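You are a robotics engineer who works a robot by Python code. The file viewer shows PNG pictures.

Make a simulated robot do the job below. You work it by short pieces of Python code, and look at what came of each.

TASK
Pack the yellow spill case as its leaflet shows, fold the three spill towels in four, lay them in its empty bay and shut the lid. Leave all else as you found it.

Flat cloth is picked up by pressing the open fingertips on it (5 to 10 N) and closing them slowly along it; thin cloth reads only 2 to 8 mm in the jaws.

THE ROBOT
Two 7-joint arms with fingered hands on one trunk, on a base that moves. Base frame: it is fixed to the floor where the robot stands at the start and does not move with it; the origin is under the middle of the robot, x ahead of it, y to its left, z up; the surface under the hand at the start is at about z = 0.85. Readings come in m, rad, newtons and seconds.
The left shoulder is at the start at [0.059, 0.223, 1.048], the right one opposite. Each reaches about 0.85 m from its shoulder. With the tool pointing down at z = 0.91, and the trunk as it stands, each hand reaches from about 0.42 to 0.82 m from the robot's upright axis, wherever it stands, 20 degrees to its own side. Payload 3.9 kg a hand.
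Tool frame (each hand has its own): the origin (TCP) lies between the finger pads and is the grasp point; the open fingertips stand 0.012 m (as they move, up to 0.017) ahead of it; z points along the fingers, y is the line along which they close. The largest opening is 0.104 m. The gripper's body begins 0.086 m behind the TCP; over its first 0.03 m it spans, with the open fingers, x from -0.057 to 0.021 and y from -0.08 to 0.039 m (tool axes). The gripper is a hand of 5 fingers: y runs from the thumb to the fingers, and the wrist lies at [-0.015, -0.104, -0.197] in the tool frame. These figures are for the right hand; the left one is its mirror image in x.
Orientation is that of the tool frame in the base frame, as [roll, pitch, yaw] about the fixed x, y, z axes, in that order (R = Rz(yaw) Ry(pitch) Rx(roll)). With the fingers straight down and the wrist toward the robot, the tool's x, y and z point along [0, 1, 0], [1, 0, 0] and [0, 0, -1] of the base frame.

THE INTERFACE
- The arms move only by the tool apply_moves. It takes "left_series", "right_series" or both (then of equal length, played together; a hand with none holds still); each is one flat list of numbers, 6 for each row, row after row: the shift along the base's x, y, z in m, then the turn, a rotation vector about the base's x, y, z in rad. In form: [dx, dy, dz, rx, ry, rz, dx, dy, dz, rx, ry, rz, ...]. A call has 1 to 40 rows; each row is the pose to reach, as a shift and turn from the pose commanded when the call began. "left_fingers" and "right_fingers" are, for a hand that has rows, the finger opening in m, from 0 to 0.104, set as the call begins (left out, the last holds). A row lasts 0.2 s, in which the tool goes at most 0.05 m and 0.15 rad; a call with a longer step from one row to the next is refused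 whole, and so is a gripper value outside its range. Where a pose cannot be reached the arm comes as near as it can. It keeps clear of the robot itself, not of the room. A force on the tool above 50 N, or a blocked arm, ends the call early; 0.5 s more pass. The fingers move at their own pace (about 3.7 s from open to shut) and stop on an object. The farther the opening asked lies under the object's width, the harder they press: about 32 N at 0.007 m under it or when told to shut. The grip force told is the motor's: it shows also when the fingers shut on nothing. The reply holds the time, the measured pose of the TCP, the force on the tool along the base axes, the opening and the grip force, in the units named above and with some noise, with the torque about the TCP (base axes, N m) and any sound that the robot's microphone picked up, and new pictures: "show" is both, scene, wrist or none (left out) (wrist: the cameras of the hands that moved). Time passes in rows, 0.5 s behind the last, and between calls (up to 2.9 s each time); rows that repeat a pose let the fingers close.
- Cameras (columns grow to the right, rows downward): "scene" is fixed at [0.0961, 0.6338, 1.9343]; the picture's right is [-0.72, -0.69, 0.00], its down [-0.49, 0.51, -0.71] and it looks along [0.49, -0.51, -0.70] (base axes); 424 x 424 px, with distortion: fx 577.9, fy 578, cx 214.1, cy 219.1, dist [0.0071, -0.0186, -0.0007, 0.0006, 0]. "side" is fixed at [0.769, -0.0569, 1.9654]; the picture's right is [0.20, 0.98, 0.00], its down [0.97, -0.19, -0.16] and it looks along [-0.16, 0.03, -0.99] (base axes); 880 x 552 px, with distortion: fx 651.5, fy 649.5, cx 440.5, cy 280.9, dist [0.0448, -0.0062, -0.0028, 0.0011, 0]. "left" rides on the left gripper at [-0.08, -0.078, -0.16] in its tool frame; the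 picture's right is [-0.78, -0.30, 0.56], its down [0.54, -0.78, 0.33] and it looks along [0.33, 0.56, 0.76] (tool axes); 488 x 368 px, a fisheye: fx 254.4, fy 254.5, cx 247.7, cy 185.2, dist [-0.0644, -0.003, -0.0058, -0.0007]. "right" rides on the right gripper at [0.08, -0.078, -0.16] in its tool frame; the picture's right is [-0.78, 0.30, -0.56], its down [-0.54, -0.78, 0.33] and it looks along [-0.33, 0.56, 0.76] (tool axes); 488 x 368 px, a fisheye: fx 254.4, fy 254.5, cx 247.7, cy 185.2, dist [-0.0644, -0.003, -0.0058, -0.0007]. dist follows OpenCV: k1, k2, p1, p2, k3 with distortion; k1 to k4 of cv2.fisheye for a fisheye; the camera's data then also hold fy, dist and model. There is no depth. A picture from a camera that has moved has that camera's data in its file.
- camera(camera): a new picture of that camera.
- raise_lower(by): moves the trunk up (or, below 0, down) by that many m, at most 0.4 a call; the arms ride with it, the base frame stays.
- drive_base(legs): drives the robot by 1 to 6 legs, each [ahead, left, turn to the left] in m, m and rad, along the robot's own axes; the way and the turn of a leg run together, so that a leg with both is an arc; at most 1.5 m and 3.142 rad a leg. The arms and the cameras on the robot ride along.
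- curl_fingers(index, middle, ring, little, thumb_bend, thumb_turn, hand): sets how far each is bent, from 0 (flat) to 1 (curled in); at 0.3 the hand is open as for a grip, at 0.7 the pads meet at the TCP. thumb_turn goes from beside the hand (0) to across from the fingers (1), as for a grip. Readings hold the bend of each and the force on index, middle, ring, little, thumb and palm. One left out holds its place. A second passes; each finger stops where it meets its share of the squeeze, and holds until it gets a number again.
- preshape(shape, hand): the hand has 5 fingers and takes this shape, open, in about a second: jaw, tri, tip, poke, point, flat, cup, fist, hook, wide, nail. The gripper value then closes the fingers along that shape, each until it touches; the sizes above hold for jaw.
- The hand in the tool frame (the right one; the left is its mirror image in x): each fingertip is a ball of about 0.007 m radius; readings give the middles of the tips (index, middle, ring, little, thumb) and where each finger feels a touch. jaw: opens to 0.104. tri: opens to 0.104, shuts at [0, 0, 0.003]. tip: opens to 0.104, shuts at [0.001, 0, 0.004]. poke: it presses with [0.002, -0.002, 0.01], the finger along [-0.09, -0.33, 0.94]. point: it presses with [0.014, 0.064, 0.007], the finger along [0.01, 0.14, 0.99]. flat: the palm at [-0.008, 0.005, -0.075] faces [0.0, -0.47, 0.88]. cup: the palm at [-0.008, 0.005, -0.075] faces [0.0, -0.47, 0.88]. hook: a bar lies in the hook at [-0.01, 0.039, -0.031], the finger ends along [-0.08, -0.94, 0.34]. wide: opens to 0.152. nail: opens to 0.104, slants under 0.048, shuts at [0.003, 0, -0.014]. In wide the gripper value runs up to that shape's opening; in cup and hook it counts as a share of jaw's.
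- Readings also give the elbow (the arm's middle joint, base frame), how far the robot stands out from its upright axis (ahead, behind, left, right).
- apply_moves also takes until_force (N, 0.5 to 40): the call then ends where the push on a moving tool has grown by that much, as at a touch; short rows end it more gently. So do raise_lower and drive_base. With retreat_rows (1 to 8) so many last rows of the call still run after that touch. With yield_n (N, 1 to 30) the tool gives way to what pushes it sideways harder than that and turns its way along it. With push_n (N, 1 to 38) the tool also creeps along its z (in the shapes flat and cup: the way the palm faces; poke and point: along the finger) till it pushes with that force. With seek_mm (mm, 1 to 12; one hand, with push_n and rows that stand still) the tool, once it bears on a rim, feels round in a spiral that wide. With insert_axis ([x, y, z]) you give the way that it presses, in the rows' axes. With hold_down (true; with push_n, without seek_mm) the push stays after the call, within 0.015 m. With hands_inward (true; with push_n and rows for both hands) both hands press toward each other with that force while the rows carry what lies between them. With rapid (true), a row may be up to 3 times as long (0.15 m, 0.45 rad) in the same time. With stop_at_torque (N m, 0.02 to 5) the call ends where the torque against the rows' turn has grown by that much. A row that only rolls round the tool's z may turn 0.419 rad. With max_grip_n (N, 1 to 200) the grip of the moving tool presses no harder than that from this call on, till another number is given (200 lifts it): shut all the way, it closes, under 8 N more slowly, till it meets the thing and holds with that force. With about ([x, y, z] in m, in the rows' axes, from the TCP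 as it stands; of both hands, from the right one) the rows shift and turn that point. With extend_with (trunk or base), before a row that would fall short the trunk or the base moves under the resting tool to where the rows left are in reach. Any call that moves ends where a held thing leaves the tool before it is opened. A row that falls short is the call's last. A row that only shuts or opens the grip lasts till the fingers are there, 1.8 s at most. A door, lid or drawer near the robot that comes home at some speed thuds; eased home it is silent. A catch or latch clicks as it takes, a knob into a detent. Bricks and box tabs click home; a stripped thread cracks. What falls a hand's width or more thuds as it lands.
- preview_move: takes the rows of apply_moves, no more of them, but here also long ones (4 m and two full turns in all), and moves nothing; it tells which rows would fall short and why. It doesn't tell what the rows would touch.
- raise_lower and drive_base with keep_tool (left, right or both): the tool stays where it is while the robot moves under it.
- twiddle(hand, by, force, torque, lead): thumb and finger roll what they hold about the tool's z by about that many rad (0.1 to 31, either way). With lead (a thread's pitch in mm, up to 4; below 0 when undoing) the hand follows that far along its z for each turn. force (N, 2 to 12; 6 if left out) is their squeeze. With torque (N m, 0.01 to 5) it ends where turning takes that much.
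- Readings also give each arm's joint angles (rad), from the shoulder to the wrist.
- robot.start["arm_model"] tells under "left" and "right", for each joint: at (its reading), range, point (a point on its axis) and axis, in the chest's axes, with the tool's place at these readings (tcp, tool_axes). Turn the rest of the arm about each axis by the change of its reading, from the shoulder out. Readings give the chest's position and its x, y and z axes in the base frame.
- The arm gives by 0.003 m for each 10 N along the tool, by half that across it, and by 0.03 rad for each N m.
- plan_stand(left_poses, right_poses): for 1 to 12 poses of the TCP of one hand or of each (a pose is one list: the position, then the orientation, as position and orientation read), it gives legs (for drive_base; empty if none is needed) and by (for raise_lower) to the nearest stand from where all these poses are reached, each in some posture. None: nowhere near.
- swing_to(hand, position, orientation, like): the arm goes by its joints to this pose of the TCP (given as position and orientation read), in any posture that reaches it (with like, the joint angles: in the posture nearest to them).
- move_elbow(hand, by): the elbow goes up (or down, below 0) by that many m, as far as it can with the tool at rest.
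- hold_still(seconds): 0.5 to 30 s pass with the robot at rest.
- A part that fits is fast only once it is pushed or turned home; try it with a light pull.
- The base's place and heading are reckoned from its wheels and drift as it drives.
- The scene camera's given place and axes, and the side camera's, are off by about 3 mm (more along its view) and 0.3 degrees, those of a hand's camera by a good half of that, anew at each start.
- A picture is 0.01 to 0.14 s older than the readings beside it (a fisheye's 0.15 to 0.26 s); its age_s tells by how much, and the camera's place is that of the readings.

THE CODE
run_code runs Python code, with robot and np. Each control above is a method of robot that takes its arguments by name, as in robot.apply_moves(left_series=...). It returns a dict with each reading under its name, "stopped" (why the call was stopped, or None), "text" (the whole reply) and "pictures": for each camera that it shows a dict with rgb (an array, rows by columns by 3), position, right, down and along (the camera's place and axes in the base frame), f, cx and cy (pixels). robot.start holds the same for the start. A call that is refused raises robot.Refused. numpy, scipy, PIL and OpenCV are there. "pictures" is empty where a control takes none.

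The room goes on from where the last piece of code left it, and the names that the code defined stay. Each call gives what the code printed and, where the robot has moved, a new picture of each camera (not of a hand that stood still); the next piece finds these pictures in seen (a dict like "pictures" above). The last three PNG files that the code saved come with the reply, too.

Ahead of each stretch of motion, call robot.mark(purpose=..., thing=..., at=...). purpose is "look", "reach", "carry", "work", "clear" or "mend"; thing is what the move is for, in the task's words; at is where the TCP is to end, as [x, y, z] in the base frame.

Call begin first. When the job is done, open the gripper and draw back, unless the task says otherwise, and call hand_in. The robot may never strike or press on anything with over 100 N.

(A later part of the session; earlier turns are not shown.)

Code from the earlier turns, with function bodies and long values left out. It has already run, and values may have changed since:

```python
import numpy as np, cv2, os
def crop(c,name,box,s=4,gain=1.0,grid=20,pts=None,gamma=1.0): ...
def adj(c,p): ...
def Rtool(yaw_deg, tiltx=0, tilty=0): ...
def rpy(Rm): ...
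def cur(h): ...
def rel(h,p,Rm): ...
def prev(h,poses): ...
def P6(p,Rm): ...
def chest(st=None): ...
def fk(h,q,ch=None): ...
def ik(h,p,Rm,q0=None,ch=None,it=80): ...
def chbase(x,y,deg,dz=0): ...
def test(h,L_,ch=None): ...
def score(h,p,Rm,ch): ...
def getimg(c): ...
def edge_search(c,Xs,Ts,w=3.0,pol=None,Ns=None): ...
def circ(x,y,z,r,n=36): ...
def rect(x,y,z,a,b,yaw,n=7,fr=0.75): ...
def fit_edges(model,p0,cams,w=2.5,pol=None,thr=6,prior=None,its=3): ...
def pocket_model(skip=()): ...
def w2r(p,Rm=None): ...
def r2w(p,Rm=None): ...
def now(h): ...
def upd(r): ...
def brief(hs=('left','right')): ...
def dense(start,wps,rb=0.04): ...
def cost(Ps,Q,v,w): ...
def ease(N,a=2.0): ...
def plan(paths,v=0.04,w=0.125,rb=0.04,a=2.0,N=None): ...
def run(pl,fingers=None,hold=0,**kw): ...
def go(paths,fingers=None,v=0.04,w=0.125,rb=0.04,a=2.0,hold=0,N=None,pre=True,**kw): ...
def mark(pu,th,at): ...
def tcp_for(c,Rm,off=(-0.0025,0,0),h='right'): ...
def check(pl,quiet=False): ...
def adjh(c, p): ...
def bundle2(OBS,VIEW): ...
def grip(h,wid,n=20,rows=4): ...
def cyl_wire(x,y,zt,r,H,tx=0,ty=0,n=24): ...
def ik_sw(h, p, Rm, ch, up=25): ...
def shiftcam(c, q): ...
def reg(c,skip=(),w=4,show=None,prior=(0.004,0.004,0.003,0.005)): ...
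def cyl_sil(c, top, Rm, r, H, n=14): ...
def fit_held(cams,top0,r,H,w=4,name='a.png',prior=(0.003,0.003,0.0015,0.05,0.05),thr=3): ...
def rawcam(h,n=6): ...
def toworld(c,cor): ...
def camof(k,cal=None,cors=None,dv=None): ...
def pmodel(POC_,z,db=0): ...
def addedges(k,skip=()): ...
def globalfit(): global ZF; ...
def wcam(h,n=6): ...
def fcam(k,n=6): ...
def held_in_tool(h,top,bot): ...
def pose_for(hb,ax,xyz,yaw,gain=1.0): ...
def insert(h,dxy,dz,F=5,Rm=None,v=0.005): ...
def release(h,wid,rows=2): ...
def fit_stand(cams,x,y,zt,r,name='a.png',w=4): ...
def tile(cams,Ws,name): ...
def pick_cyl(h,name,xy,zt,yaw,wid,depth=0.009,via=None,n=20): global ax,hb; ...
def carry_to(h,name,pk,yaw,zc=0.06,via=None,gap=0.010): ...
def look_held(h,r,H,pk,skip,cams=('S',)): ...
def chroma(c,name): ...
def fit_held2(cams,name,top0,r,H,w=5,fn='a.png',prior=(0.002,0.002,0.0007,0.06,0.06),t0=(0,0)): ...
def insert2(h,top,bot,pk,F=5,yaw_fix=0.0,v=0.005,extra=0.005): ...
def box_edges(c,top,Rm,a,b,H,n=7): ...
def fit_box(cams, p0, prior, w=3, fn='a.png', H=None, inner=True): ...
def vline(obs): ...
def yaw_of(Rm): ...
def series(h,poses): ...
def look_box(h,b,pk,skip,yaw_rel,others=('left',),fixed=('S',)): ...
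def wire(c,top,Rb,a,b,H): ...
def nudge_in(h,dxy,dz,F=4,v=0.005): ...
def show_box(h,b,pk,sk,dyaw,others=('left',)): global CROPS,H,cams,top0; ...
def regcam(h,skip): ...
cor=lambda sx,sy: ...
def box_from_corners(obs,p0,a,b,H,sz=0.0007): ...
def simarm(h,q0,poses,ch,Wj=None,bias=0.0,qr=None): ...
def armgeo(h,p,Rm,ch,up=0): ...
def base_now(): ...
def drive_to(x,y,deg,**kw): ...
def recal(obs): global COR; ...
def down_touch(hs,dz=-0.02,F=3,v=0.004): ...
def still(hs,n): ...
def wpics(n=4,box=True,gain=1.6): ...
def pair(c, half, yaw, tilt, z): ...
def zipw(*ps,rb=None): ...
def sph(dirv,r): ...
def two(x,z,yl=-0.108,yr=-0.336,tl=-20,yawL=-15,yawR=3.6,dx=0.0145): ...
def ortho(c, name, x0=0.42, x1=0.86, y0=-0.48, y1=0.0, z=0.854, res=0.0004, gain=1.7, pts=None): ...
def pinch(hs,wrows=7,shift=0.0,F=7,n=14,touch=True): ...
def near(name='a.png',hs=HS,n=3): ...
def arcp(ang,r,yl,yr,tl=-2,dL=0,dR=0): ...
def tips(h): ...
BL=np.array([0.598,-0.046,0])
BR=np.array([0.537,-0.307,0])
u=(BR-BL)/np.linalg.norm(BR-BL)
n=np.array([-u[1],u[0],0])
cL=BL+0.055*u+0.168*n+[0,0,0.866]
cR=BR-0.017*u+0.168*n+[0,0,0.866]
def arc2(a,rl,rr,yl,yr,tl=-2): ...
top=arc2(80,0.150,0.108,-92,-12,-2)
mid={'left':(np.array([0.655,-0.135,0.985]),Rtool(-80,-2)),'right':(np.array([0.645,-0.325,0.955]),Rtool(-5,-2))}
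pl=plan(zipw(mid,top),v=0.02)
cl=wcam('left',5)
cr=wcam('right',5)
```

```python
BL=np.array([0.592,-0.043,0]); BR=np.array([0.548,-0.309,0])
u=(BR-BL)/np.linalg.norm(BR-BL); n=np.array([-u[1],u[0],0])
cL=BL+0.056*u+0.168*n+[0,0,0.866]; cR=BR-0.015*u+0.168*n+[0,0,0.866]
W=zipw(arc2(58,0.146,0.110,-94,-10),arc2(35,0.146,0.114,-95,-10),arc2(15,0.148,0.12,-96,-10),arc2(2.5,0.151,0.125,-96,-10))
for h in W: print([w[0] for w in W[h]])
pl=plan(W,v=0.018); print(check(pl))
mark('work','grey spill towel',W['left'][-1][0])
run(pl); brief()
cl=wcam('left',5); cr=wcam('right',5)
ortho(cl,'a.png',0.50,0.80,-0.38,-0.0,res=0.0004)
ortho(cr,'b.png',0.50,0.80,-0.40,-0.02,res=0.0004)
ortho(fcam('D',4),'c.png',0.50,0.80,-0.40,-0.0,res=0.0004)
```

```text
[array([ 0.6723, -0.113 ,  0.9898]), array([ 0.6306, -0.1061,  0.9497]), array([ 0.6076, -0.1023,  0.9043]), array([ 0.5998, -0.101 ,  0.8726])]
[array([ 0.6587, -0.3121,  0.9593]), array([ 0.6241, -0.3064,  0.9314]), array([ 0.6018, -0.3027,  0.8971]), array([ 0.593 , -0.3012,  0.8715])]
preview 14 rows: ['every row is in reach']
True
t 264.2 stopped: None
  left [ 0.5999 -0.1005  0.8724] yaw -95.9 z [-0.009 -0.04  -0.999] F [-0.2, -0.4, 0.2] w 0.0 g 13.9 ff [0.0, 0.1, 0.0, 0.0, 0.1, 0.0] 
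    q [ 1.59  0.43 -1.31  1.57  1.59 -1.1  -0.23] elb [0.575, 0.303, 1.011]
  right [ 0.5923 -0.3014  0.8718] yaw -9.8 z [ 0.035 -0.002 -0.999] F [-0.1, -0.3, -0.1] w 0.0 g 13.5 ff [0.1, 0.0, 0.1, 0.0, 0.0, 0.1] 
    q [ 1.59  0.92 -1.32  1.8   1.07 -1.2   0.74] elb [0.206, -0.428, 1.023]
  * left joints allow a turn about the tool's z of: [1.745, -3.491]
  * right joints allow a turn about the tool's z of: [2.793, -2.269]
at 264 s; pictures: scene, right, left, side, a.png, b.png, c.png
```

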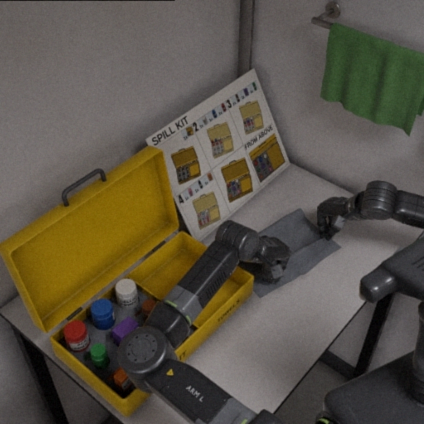

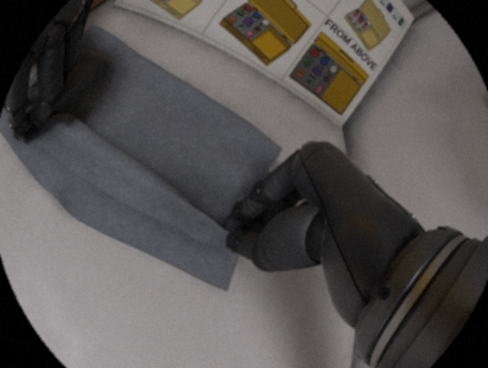

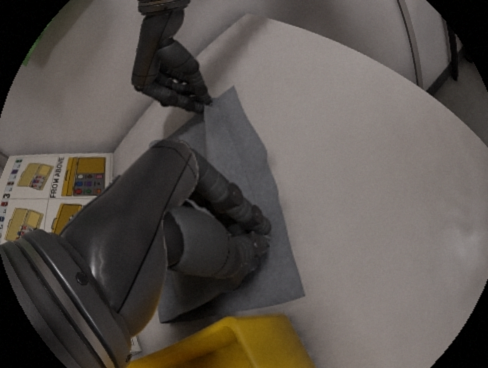

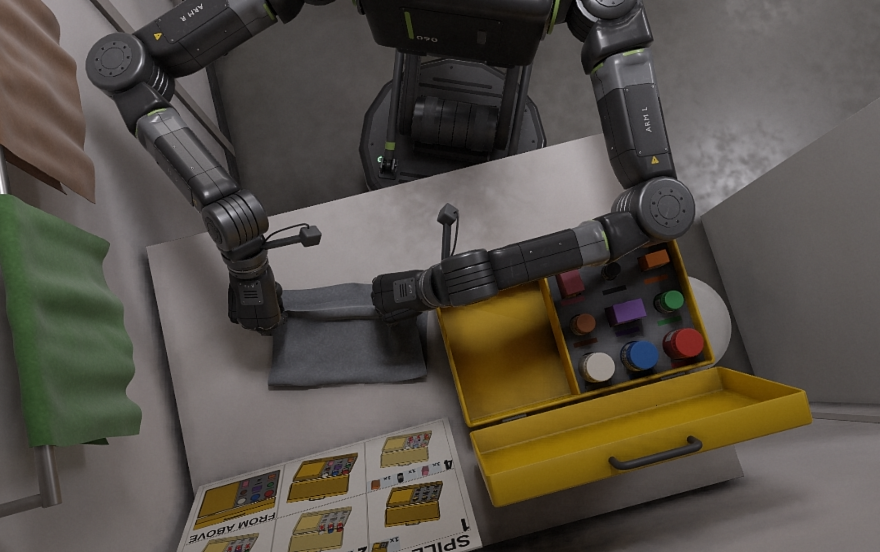

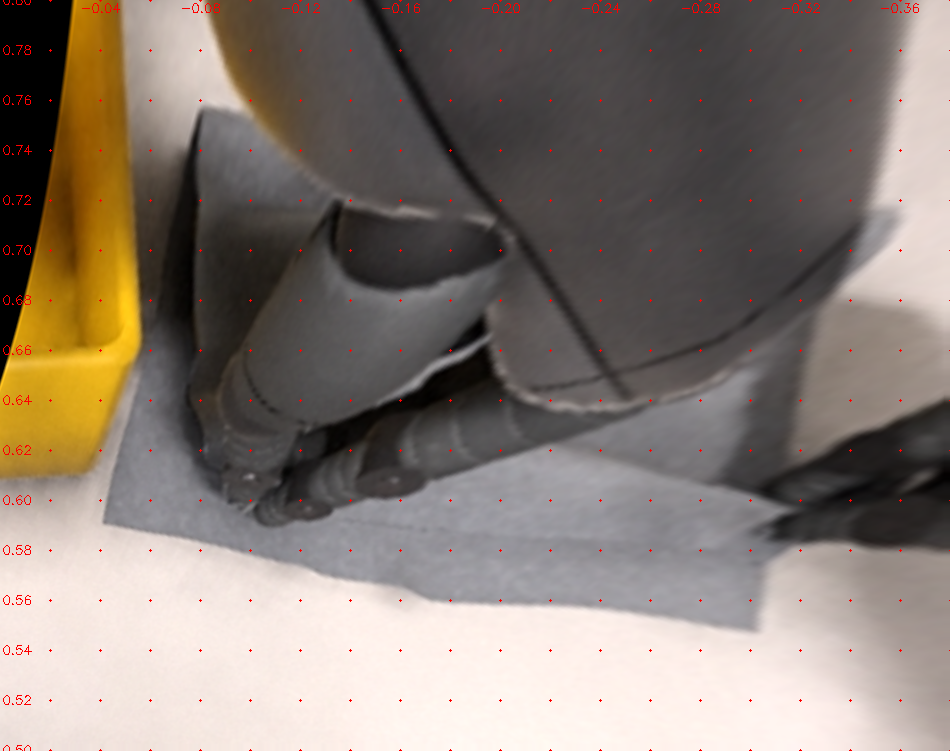

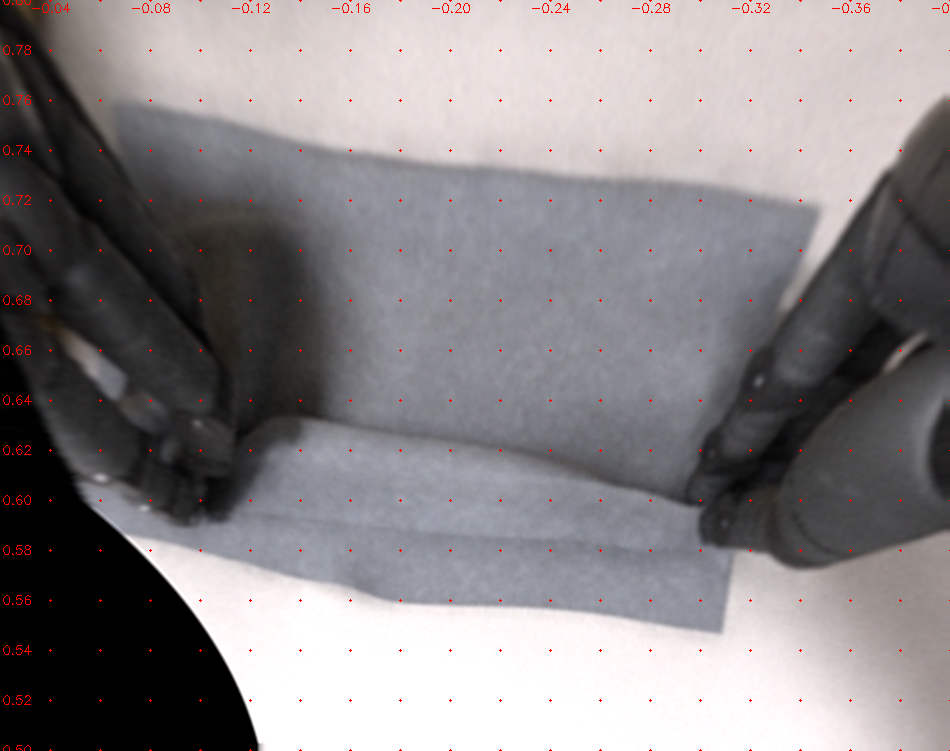

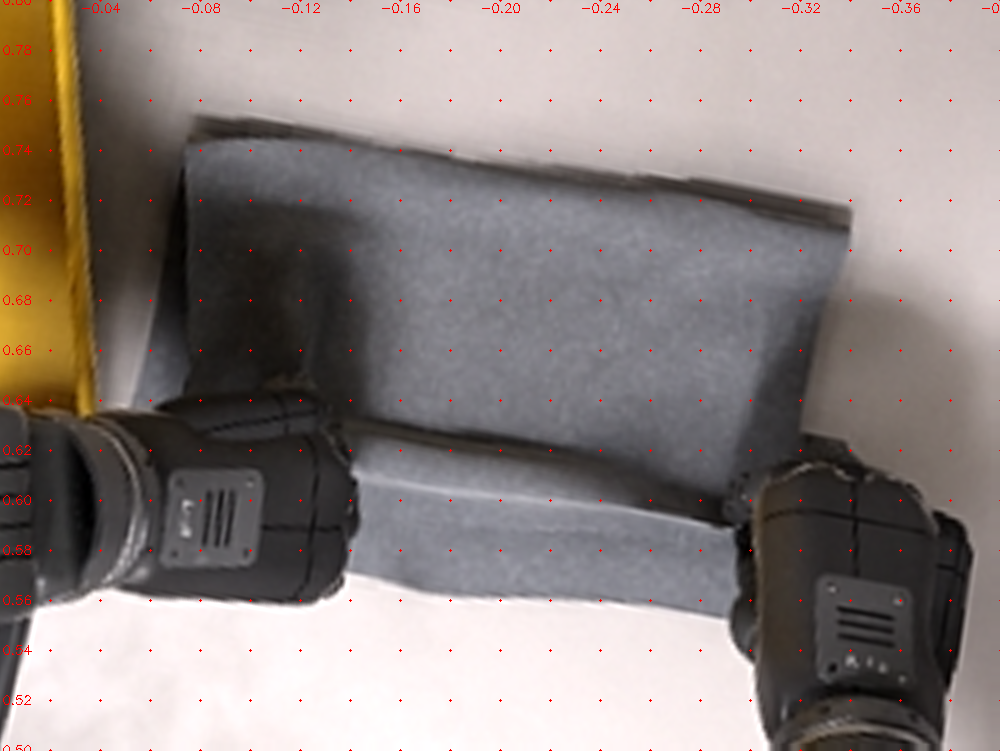

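```python
pL,RL=now('left'); pR,RR=now('right')
mark('clear','grey spill towel',pL+[0,0,0.05])
pl={'left':[(pL-u*0.008*min(1,(i+1)/4)-n*0.004*min(1,(i+1)/4),RL) for i in range(6)],'right':[(pR-n*0.016*min(1,(i+1)/4),RR) for i in range(6)]}
run(pl,{'left':0.034,'right':0.036})
pL,RL=now('left'); pR,RR=now('right')
go({'left':[(pL+[0,0,0.025],RL),(pL+[0.02,-0.02,0.06],RL)],'right':[(pR+[0,0,0.025],RR),(pR+[-0.005,0.0,0.06],Rtool(0,-2))]},v=0.025,pre=False)
brief()
cl=wcam('left',5); cr=wcam('right',5)
ortho(cl,'a.png',0.50,0.80,-0.38,-0.0,res=0.0004)
ortho(cr,'b.png',0.50,0.80,-0.40,-0.02,res=0.0004)
ortho(fcam('D',4),'c.png',0.50,0.80,-0.40,-0.0,res=0.0004)
```

```text
t 266.9 stopped: None
  left [ 0.6166 -0.112   0.9325] yaw -96.0 z [-0.011 -0.038 -0.999] F [-0.1, -0.2, -0.1] w 0.0354 g 0.1 ff [0.1, 0.1, 0.1, 0.0, 0.0, 0.1] 
    q [ 1.7   0.37 -1.27  1.44  1.68 -1.19 -0.27] elb [0.577, 0.282, 1.045]
  right [ 0.5717 -0.2988  0.9316] yaw 0.0 z [ 0.035 -0.005 -0.999] F [0.2, -0.6, -0.2] w 0.0362 g 0.2 ff [0.0, 0.0, 0.0, 0.0, 0.0, 0.0] 
    q [ 1.67  0.96 -1.24  1.82  1.27 -1.25  0.51] elb [0.191, -0.434, 1.043]
  * left joints allow a turn about the tool's z of: [1.222, -2.967]
  * right joints allow a turn about the tool's z of: [2.967, -2.618]
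at 267 s; pictures: scene, right, left, side, a.png, b.png, c.png
```

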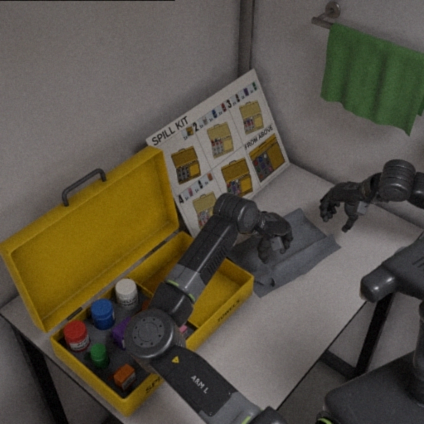

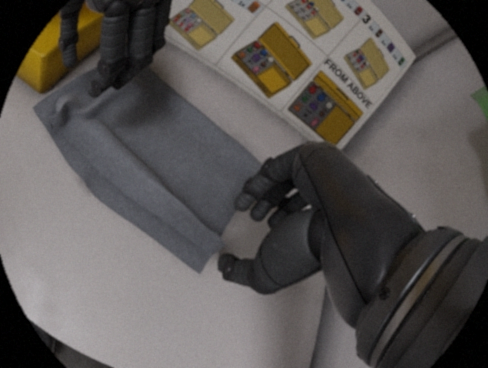

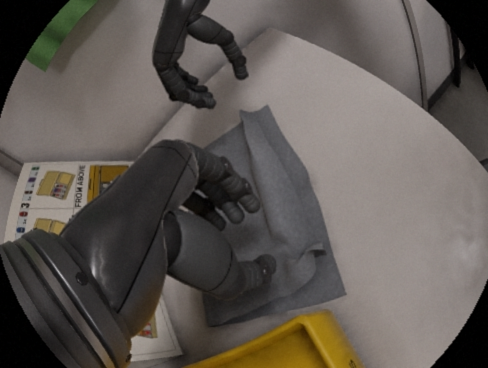

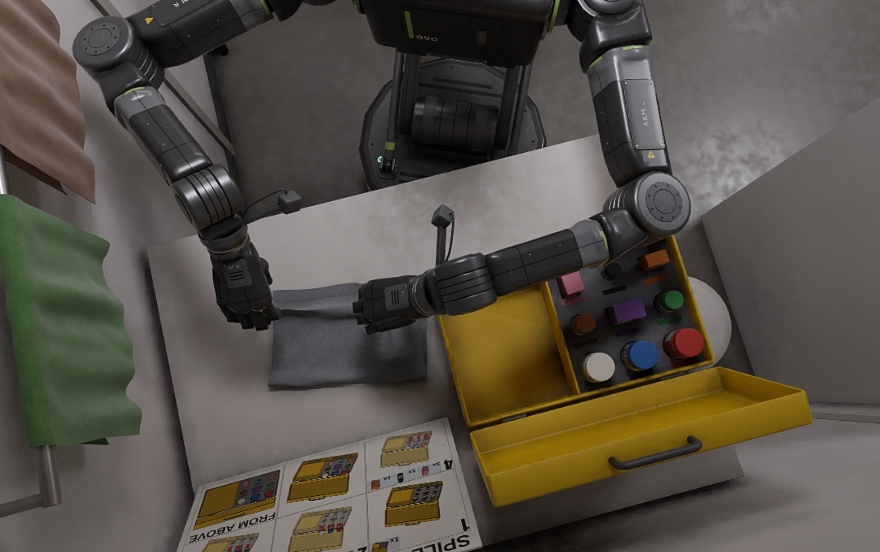

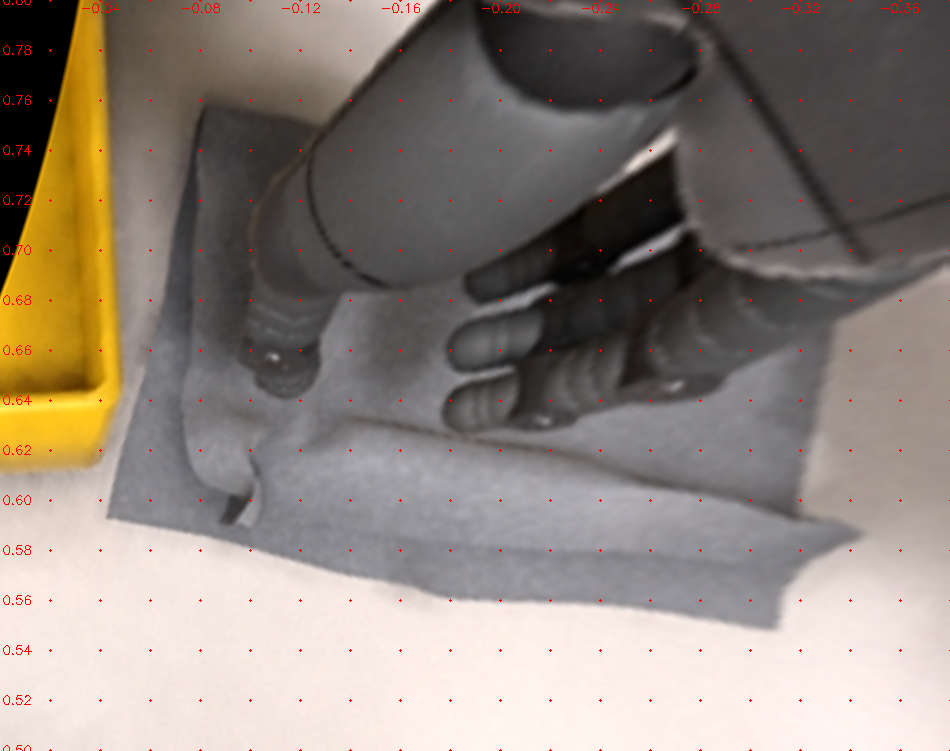

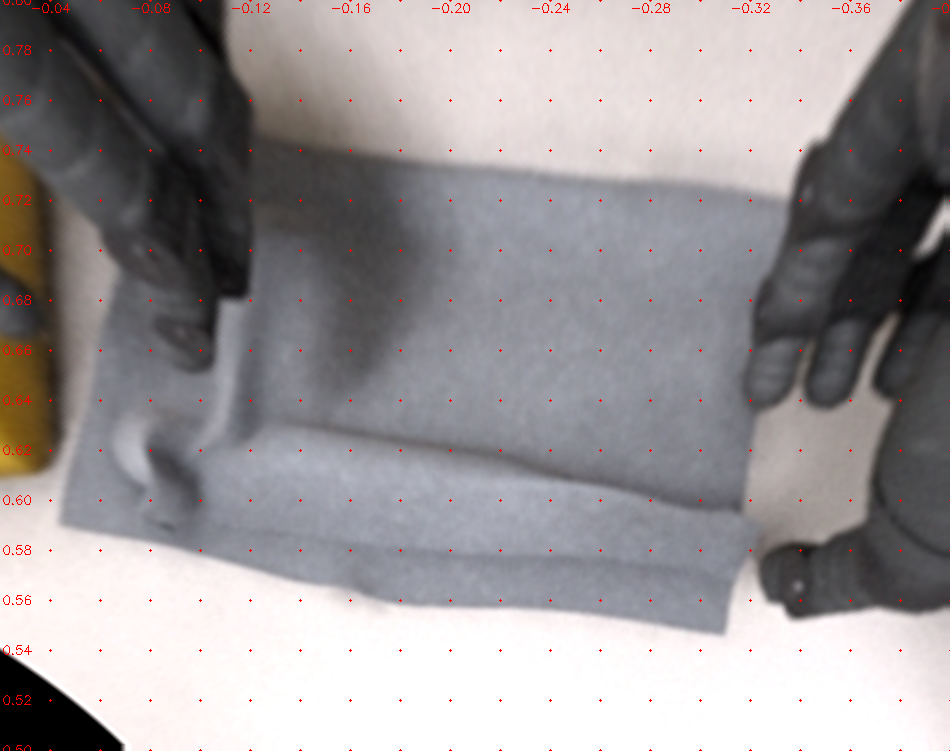

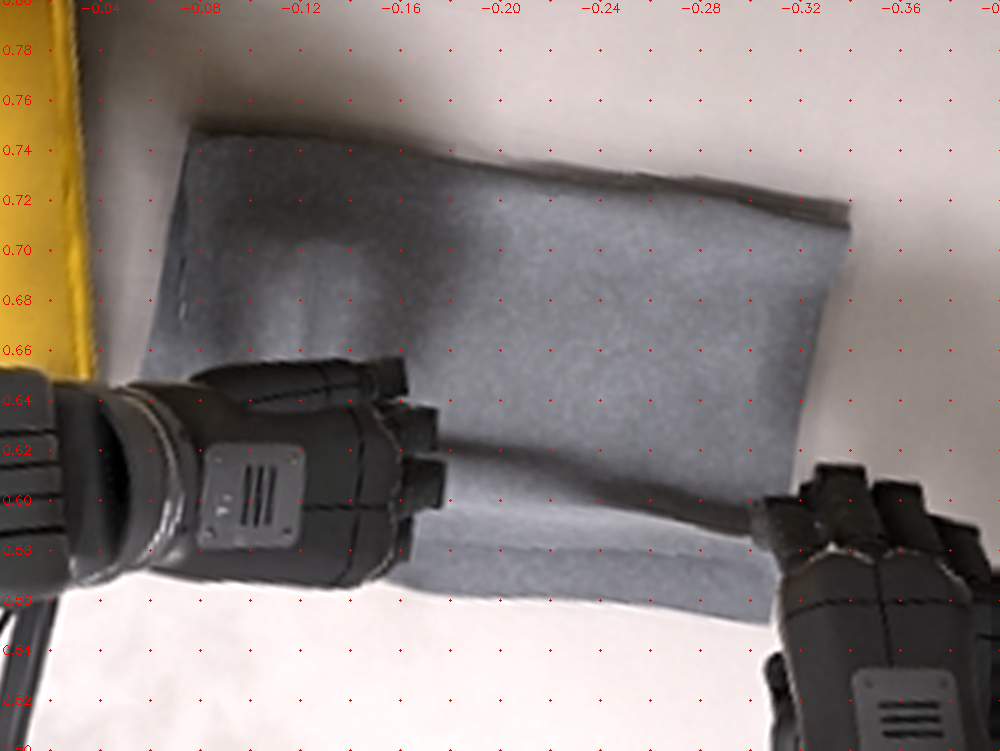

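```python
RLs=Rtool(-96,0); RRs=Rtool(-8,8)
mark('work','grey spill towel',[0.598,-0.088,0.869])
W={'left':[(np.array([0.645,-0.150,0.895]),RLs,0.012),(np.array([0.640,-0.146,0.869]),RLs,0.004),(np.array([0.597,-0.086,0.869]),RLs)],
   'right':[(np.array([0.612,-0.288,0.90]),RRs,0.012),(np.array([0.608,-0.288,0.8725]),RRs,0.004),(np.array([0.532,-0.277,0.8725]),RRs)]}
pl=plan(W,v=0.012); print(check(pl))
run(pl,until_force=None) if False else run(pl)
brief()
cl=wcam('left',5); cr=wcam('right',5)
ortho(cl,'a.png',0.50,0.80,-0.38,-0.0,res=0.0004)
ortho(cr,'b.png',0.50,0.80,-0.40,-0.02,res=0.0004)
ortho(fcam('D',4),'c.png',0.50,0.80,-0.40,-0.0,res=0.0004)
```

```text
preview 16 rows: ['every row is in reach']
True
t 270.5 stopped: None
  left [ 0.5975 -0.086   0.8693] yaw -95.9 z [ 0.005 -0.001 -1.   ] F [0.1, -0.4, 0.3] w 0.0354 g 0.0 ff [0.0, 0.1, 0.1, 0.0, 0.1, 0.0] 
    q [ 1.6   0.46 -1.33  1.61  1.58 -1.12 -0.21] elb [0.575, 0.311, 1.015]
  right [ 0.5326 -0.2767  0.8724] yaw -8.1 z [-0.134  0.016 -0.991] F [0.1, -0.5, -0.1] w 0.0362 g 0.1 ff [0.1, 0.1, 0.1, 0.0, 0.0, 0.0] 
    q [ 1.63  0.96 -1.33  1.92  1.22 -1.36  0.76] elb [0.194, -0.433, 1.034]
  * left joints allow a turn about the tool's z of: [2.269, -3.491]
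  * right joints allow a turn about the tool's z of: [2.793, -3.142]
at 271 s; pictures: scene, right, left, side, a.png, b.png, c.png
```

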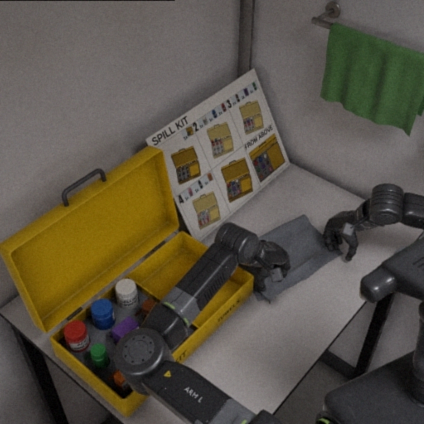

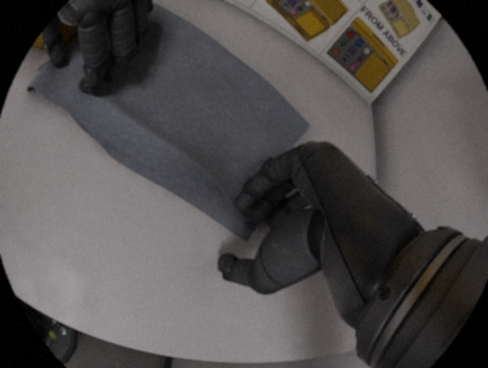

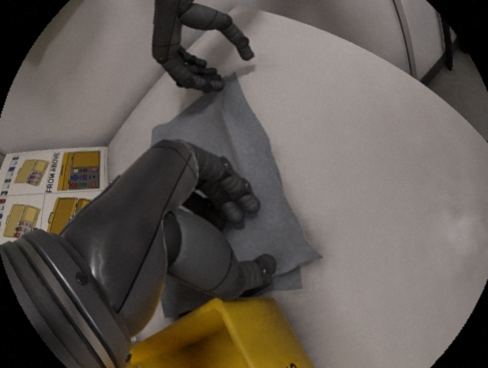

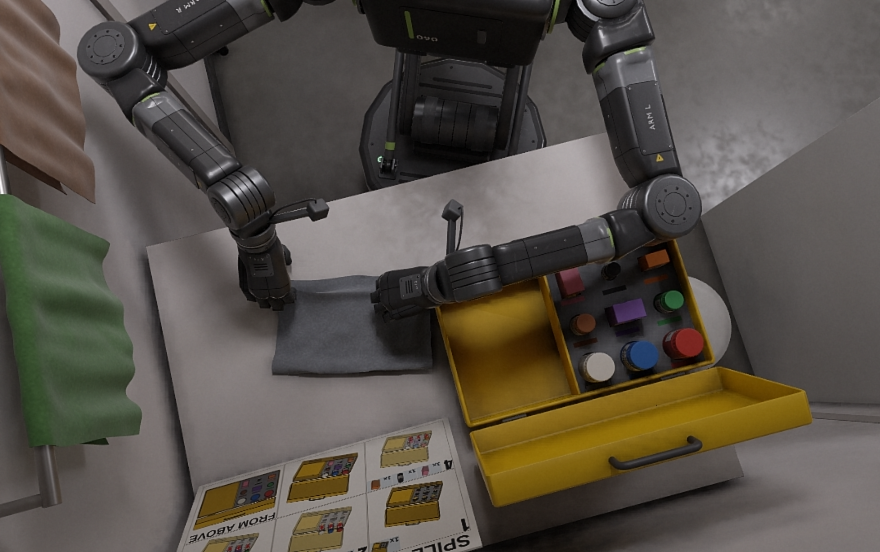

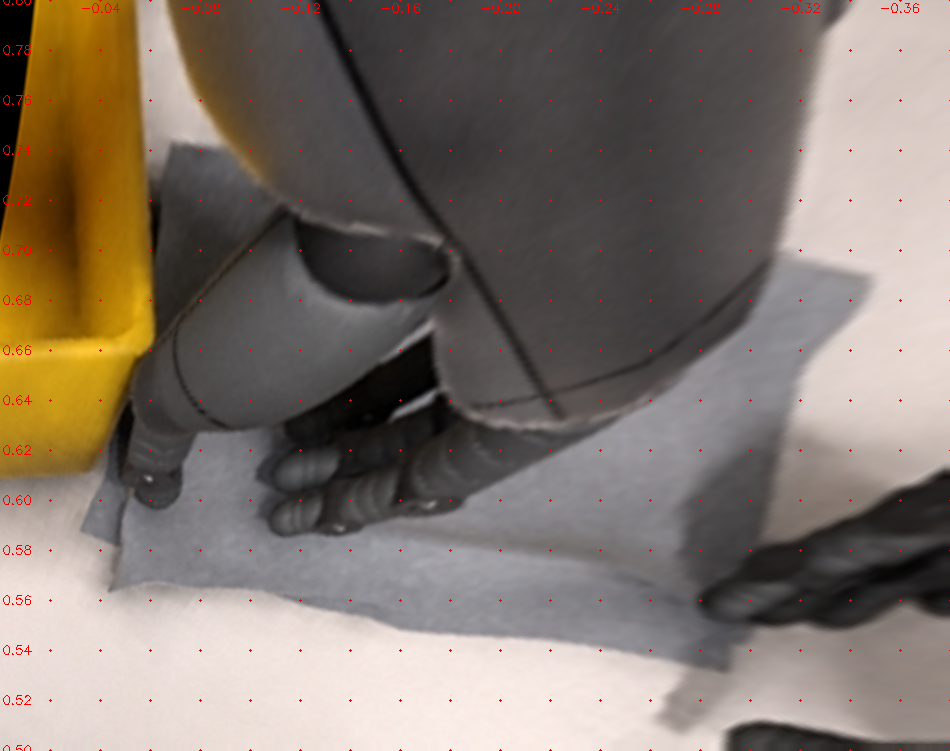

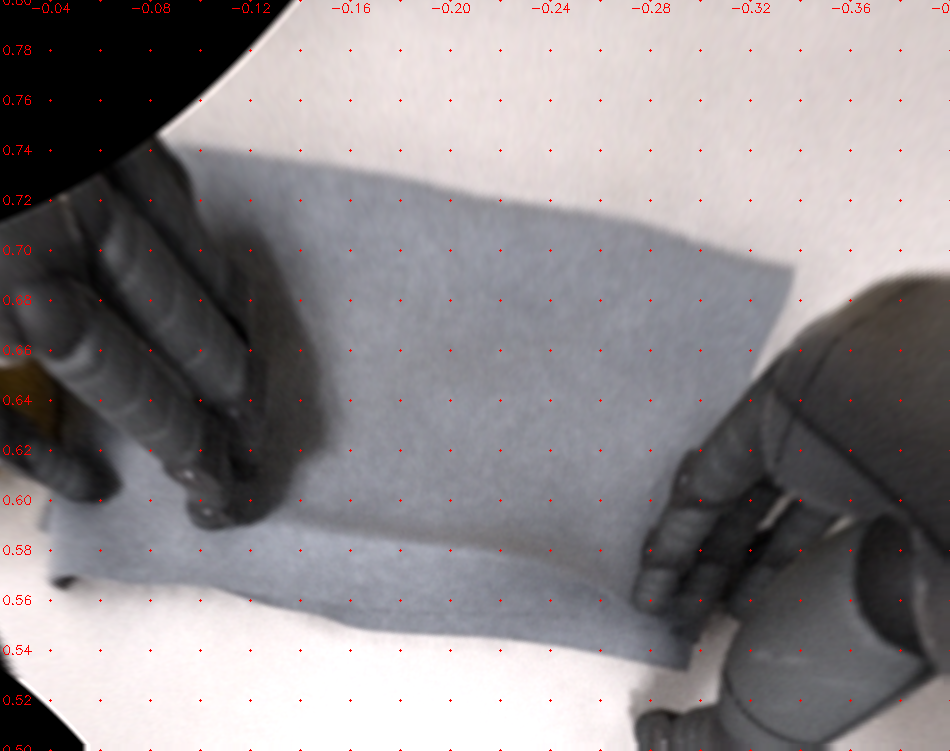

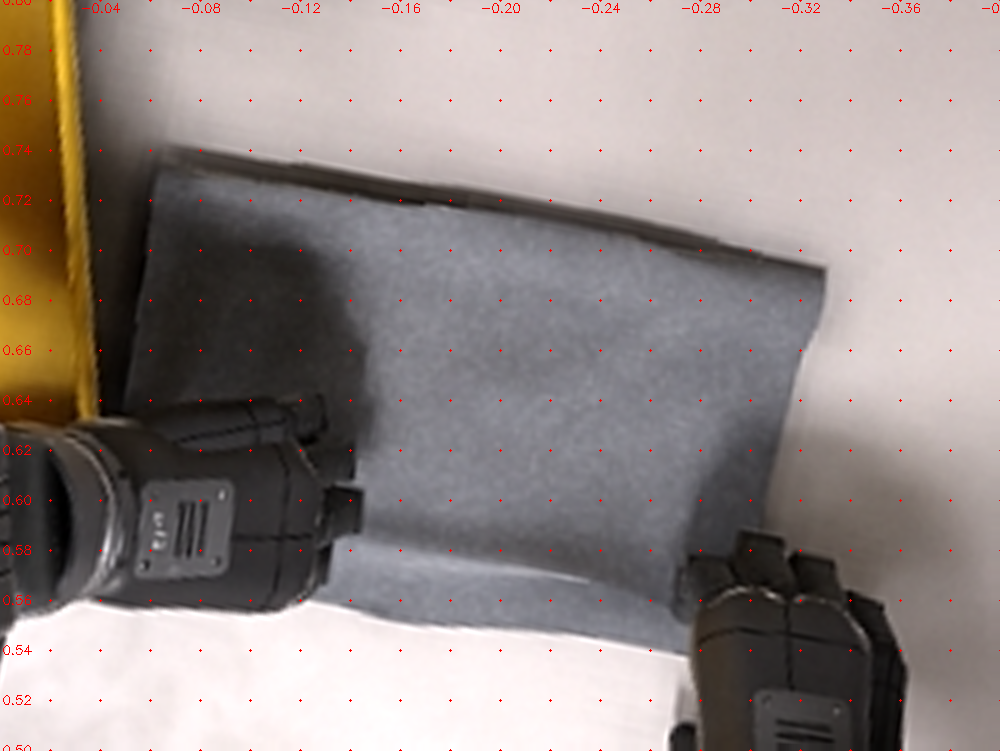

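```python
print([ (j['range']) for j in robot.start['arm_model']['right']['joints']] if 'joints' in robot.start['arm_model']['right'] else robot.start['arm_model']['right'])
hovL=np.array([0.686,-0.194,0.90]); hovR=np.array([0.578,-0.173,0.90])
pL,RL=now('left'); pR,RR=now('right')
def face(c,yaw,z,half=0.055,tl=-2,tr=-2,dyr=0):
    d=np.array([np.cos(np.radians(yaw)),np.sin(np.radians(yaw)),0]); m=np.array([c[0],c[1],z])
    return {'left':(m+half*d,Rtool(yaw-90,tl)),'right':(m-half*d,Rtool(yaw+90+dyr,tr))}
for dyr in (0,-20):
    W={'left':[(pL+[0,0,0.03],RL),face((0.632,-0.184),-10.5,0.92)['left']],'right':[(pR+[-0.02,0,0.03],RR),(np.array([0.55,-0.22,0.93]),Rtool(35,-2)),face((0.632,-0.184),-10.5,0.92,dyr=dyr)['right']]}
    for k in (face((0.632,-0.184),-10.5,0.863,dyr=dyr),face((0.64,-0.17),-8,1.01,dyr=dyr),face((0.70,-0.05),3.5,1.01,dyr=dyr),face((0.705,0.075),3.5,0.94,dyr=dyr),face((0.705,0.112),3.5,0.895,dyr=dyr)):
        for h in W: W[h].append(k[h])
    pl=plan(W,v=0.045,w=0.14); print(len(pl['left'])); check(pl)
```

```text
{'at': [2.65918, 0.4496, -1.54566, 1.5804, 1.82055, -1.70972, 1.15122], 'range': [[-1.15192, 2.96706], [-0.40143, 2.56563], [-2.56563, 2.56563], [0.03491, 2.51327], [-2.86234, 2.86234], [-2.00713, 2.00713], [-3.00197, 3.00197]], 'point': [[0.0387, -0.1546, 0.0003], [0.0387, -0.2241, 0.0002], [0.0796, -0.2669, 0.0787], [0.1788, -0.3487, 0.2696], [0.2041, -0.2697, 0.3234], [0.24, -0.0838, 0.4036], [0.2801, -0.0838, 0.3659]], 'axis': [[0.0002, -1.0, -0.001], [0.8865, 0.0006, -0.4628], [0.4169, -0.4353, 0.7979], [-0.8912, -0.0233, 0.4529], [0.1746, 0.9041, 0.39], [0.6259, -0.4077, 0.6649], [0.7286, 0.0016, -0.6849]], 'slides': [False, False, False, False, False, False, False], 'tcp': [0.3764, -0.0685, 0.2269], 'tool_axes': [[-0.0009, 1.0, 0.0013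], [0.9855, 0.0006, 0.1697], [0.1697, 0.0015, -0.9855]]}
24
preview 24 rows: ['every row is in reach']
22
preview 22 rows: ['every row is in reach']
at 271 s; pictures: scene, side
```

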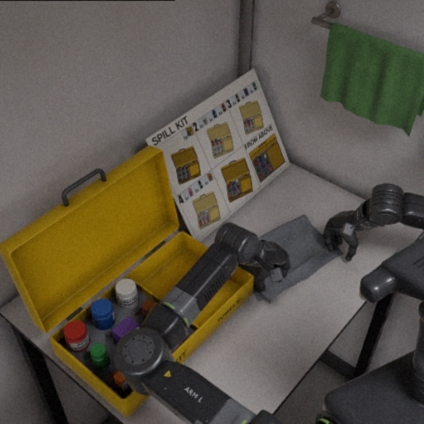

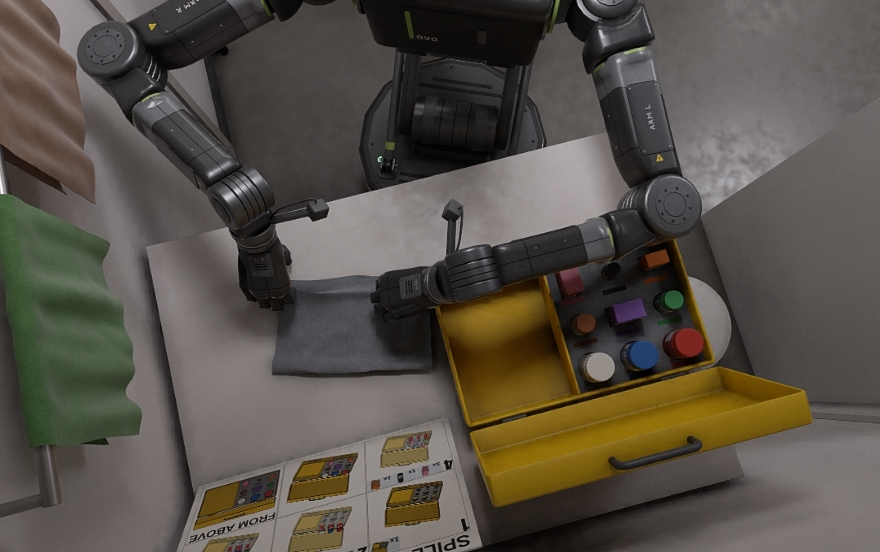

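```python
F0=face((0.632,-0.184),-10.5,0.90)
mark('reach','grey spill towel',F0['left'][0])
W={'left':[(pL+[0,0,0.035],RL,0.015),(np.array([0.68,-0.18,0.93]),Rtool(-100,-2)),F0['left']],
   'right':[(pR+[-0.03,0.004,0.002],RR,0.008),(pR+[-0.035,0.006,0.04],RR,0.02),(np.array([0.54,-0.215,0.93]),Rtool(45,-2)),F0['right']]}
pl=plan(W,v=0.022,w=0.14); print(check(pl))
for p,Rm in pl['right'][::2]:
    dd,E,wr,out,bend=armgeo('right',p,Rm,chest(),up=0); print(p.round(3),dd.round(3),E.round(3),round(bend))
run(pl,{'left':0.04,'right':0.04}); brief()
cl=wcam('left',5); cr=wcam('right',5)
ortho(cl,'a.png',0.50,0.80,-0.38,-0.0,res=0.0004)
ortho(cr,'b.png',0.50,0.80,-0.38,-0.0,res=0.0004)
ortho(fcam('D',4),'c.png',0.50,0.80,-0.40,-0.0,res=0.0004)
```

```text
preview 16 rows: ['every row is in reach']
True
[ 0.527 -0.276  0.873] 0.39 [ 0.19  -0.435  1.068] 70
[ 0.501 -0.272  0.889] 0.366 [ 0.169 -0.44   1.078] 72
[ 0.506 -0.259  0.916] 0.373 [ 0.167 -0.439  1.091] 69
[ 0.519 -0.243  0.921] 0.388 [ 0.172 -0.438  1.091] 63
[ 0.531 -0.227  0.924] 0.409 [ 0.186 -0.434  1.09 ] 60
[ 0.545 -0.21   0.923] 0.436 [ 0.21  -0.427  1.087] 61
[ 0.561 -0.192  0.913] 0.471 [ 0.246 -0.411  1.081] 67
[ 0.576 -0.176  0.902] 0.503 [ 0.282 -0.39   1.074] 74
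t 274.4 stopped: None
  left [ 0.686  -0.1948  0.8998] yaw -100.2 z [-0.007 -0.027 -1.   ] F [-0.2, -0.2, 0.1] w 0.0409 g 0.1 ff [0.0, 0.0, 0.0, 0.0, 0.0, 0.0] 
    q [ 1.72 -0.02 -1.28  0.67  1.78 -1.23 -0.77] elb [0.546, 0.157, 1.051]
  right [ 0.5773 -0.1742  0.8999] yaw 79.6 z [ 0.008  0.031 -0.999] F [0.1, -0.5, -0.1] w 0.0397 g 0.2 ff [0.0, 0.1, 0.0, 0.0, 0.1, 0.0] 
    q [ 1.59  0.61 -1.18  1.42  1.95 -1.45 -0.94] elb [0.29, -0.38, 1.016]
  * left joints allow a turn about the tool's z of: [0.175, -1.745]
  * right joints allow a turn about the tool's z of: [3.665, -1.571]
at 274 s; pictures: scene, right, left, side, a.png, b.png, c.png
```

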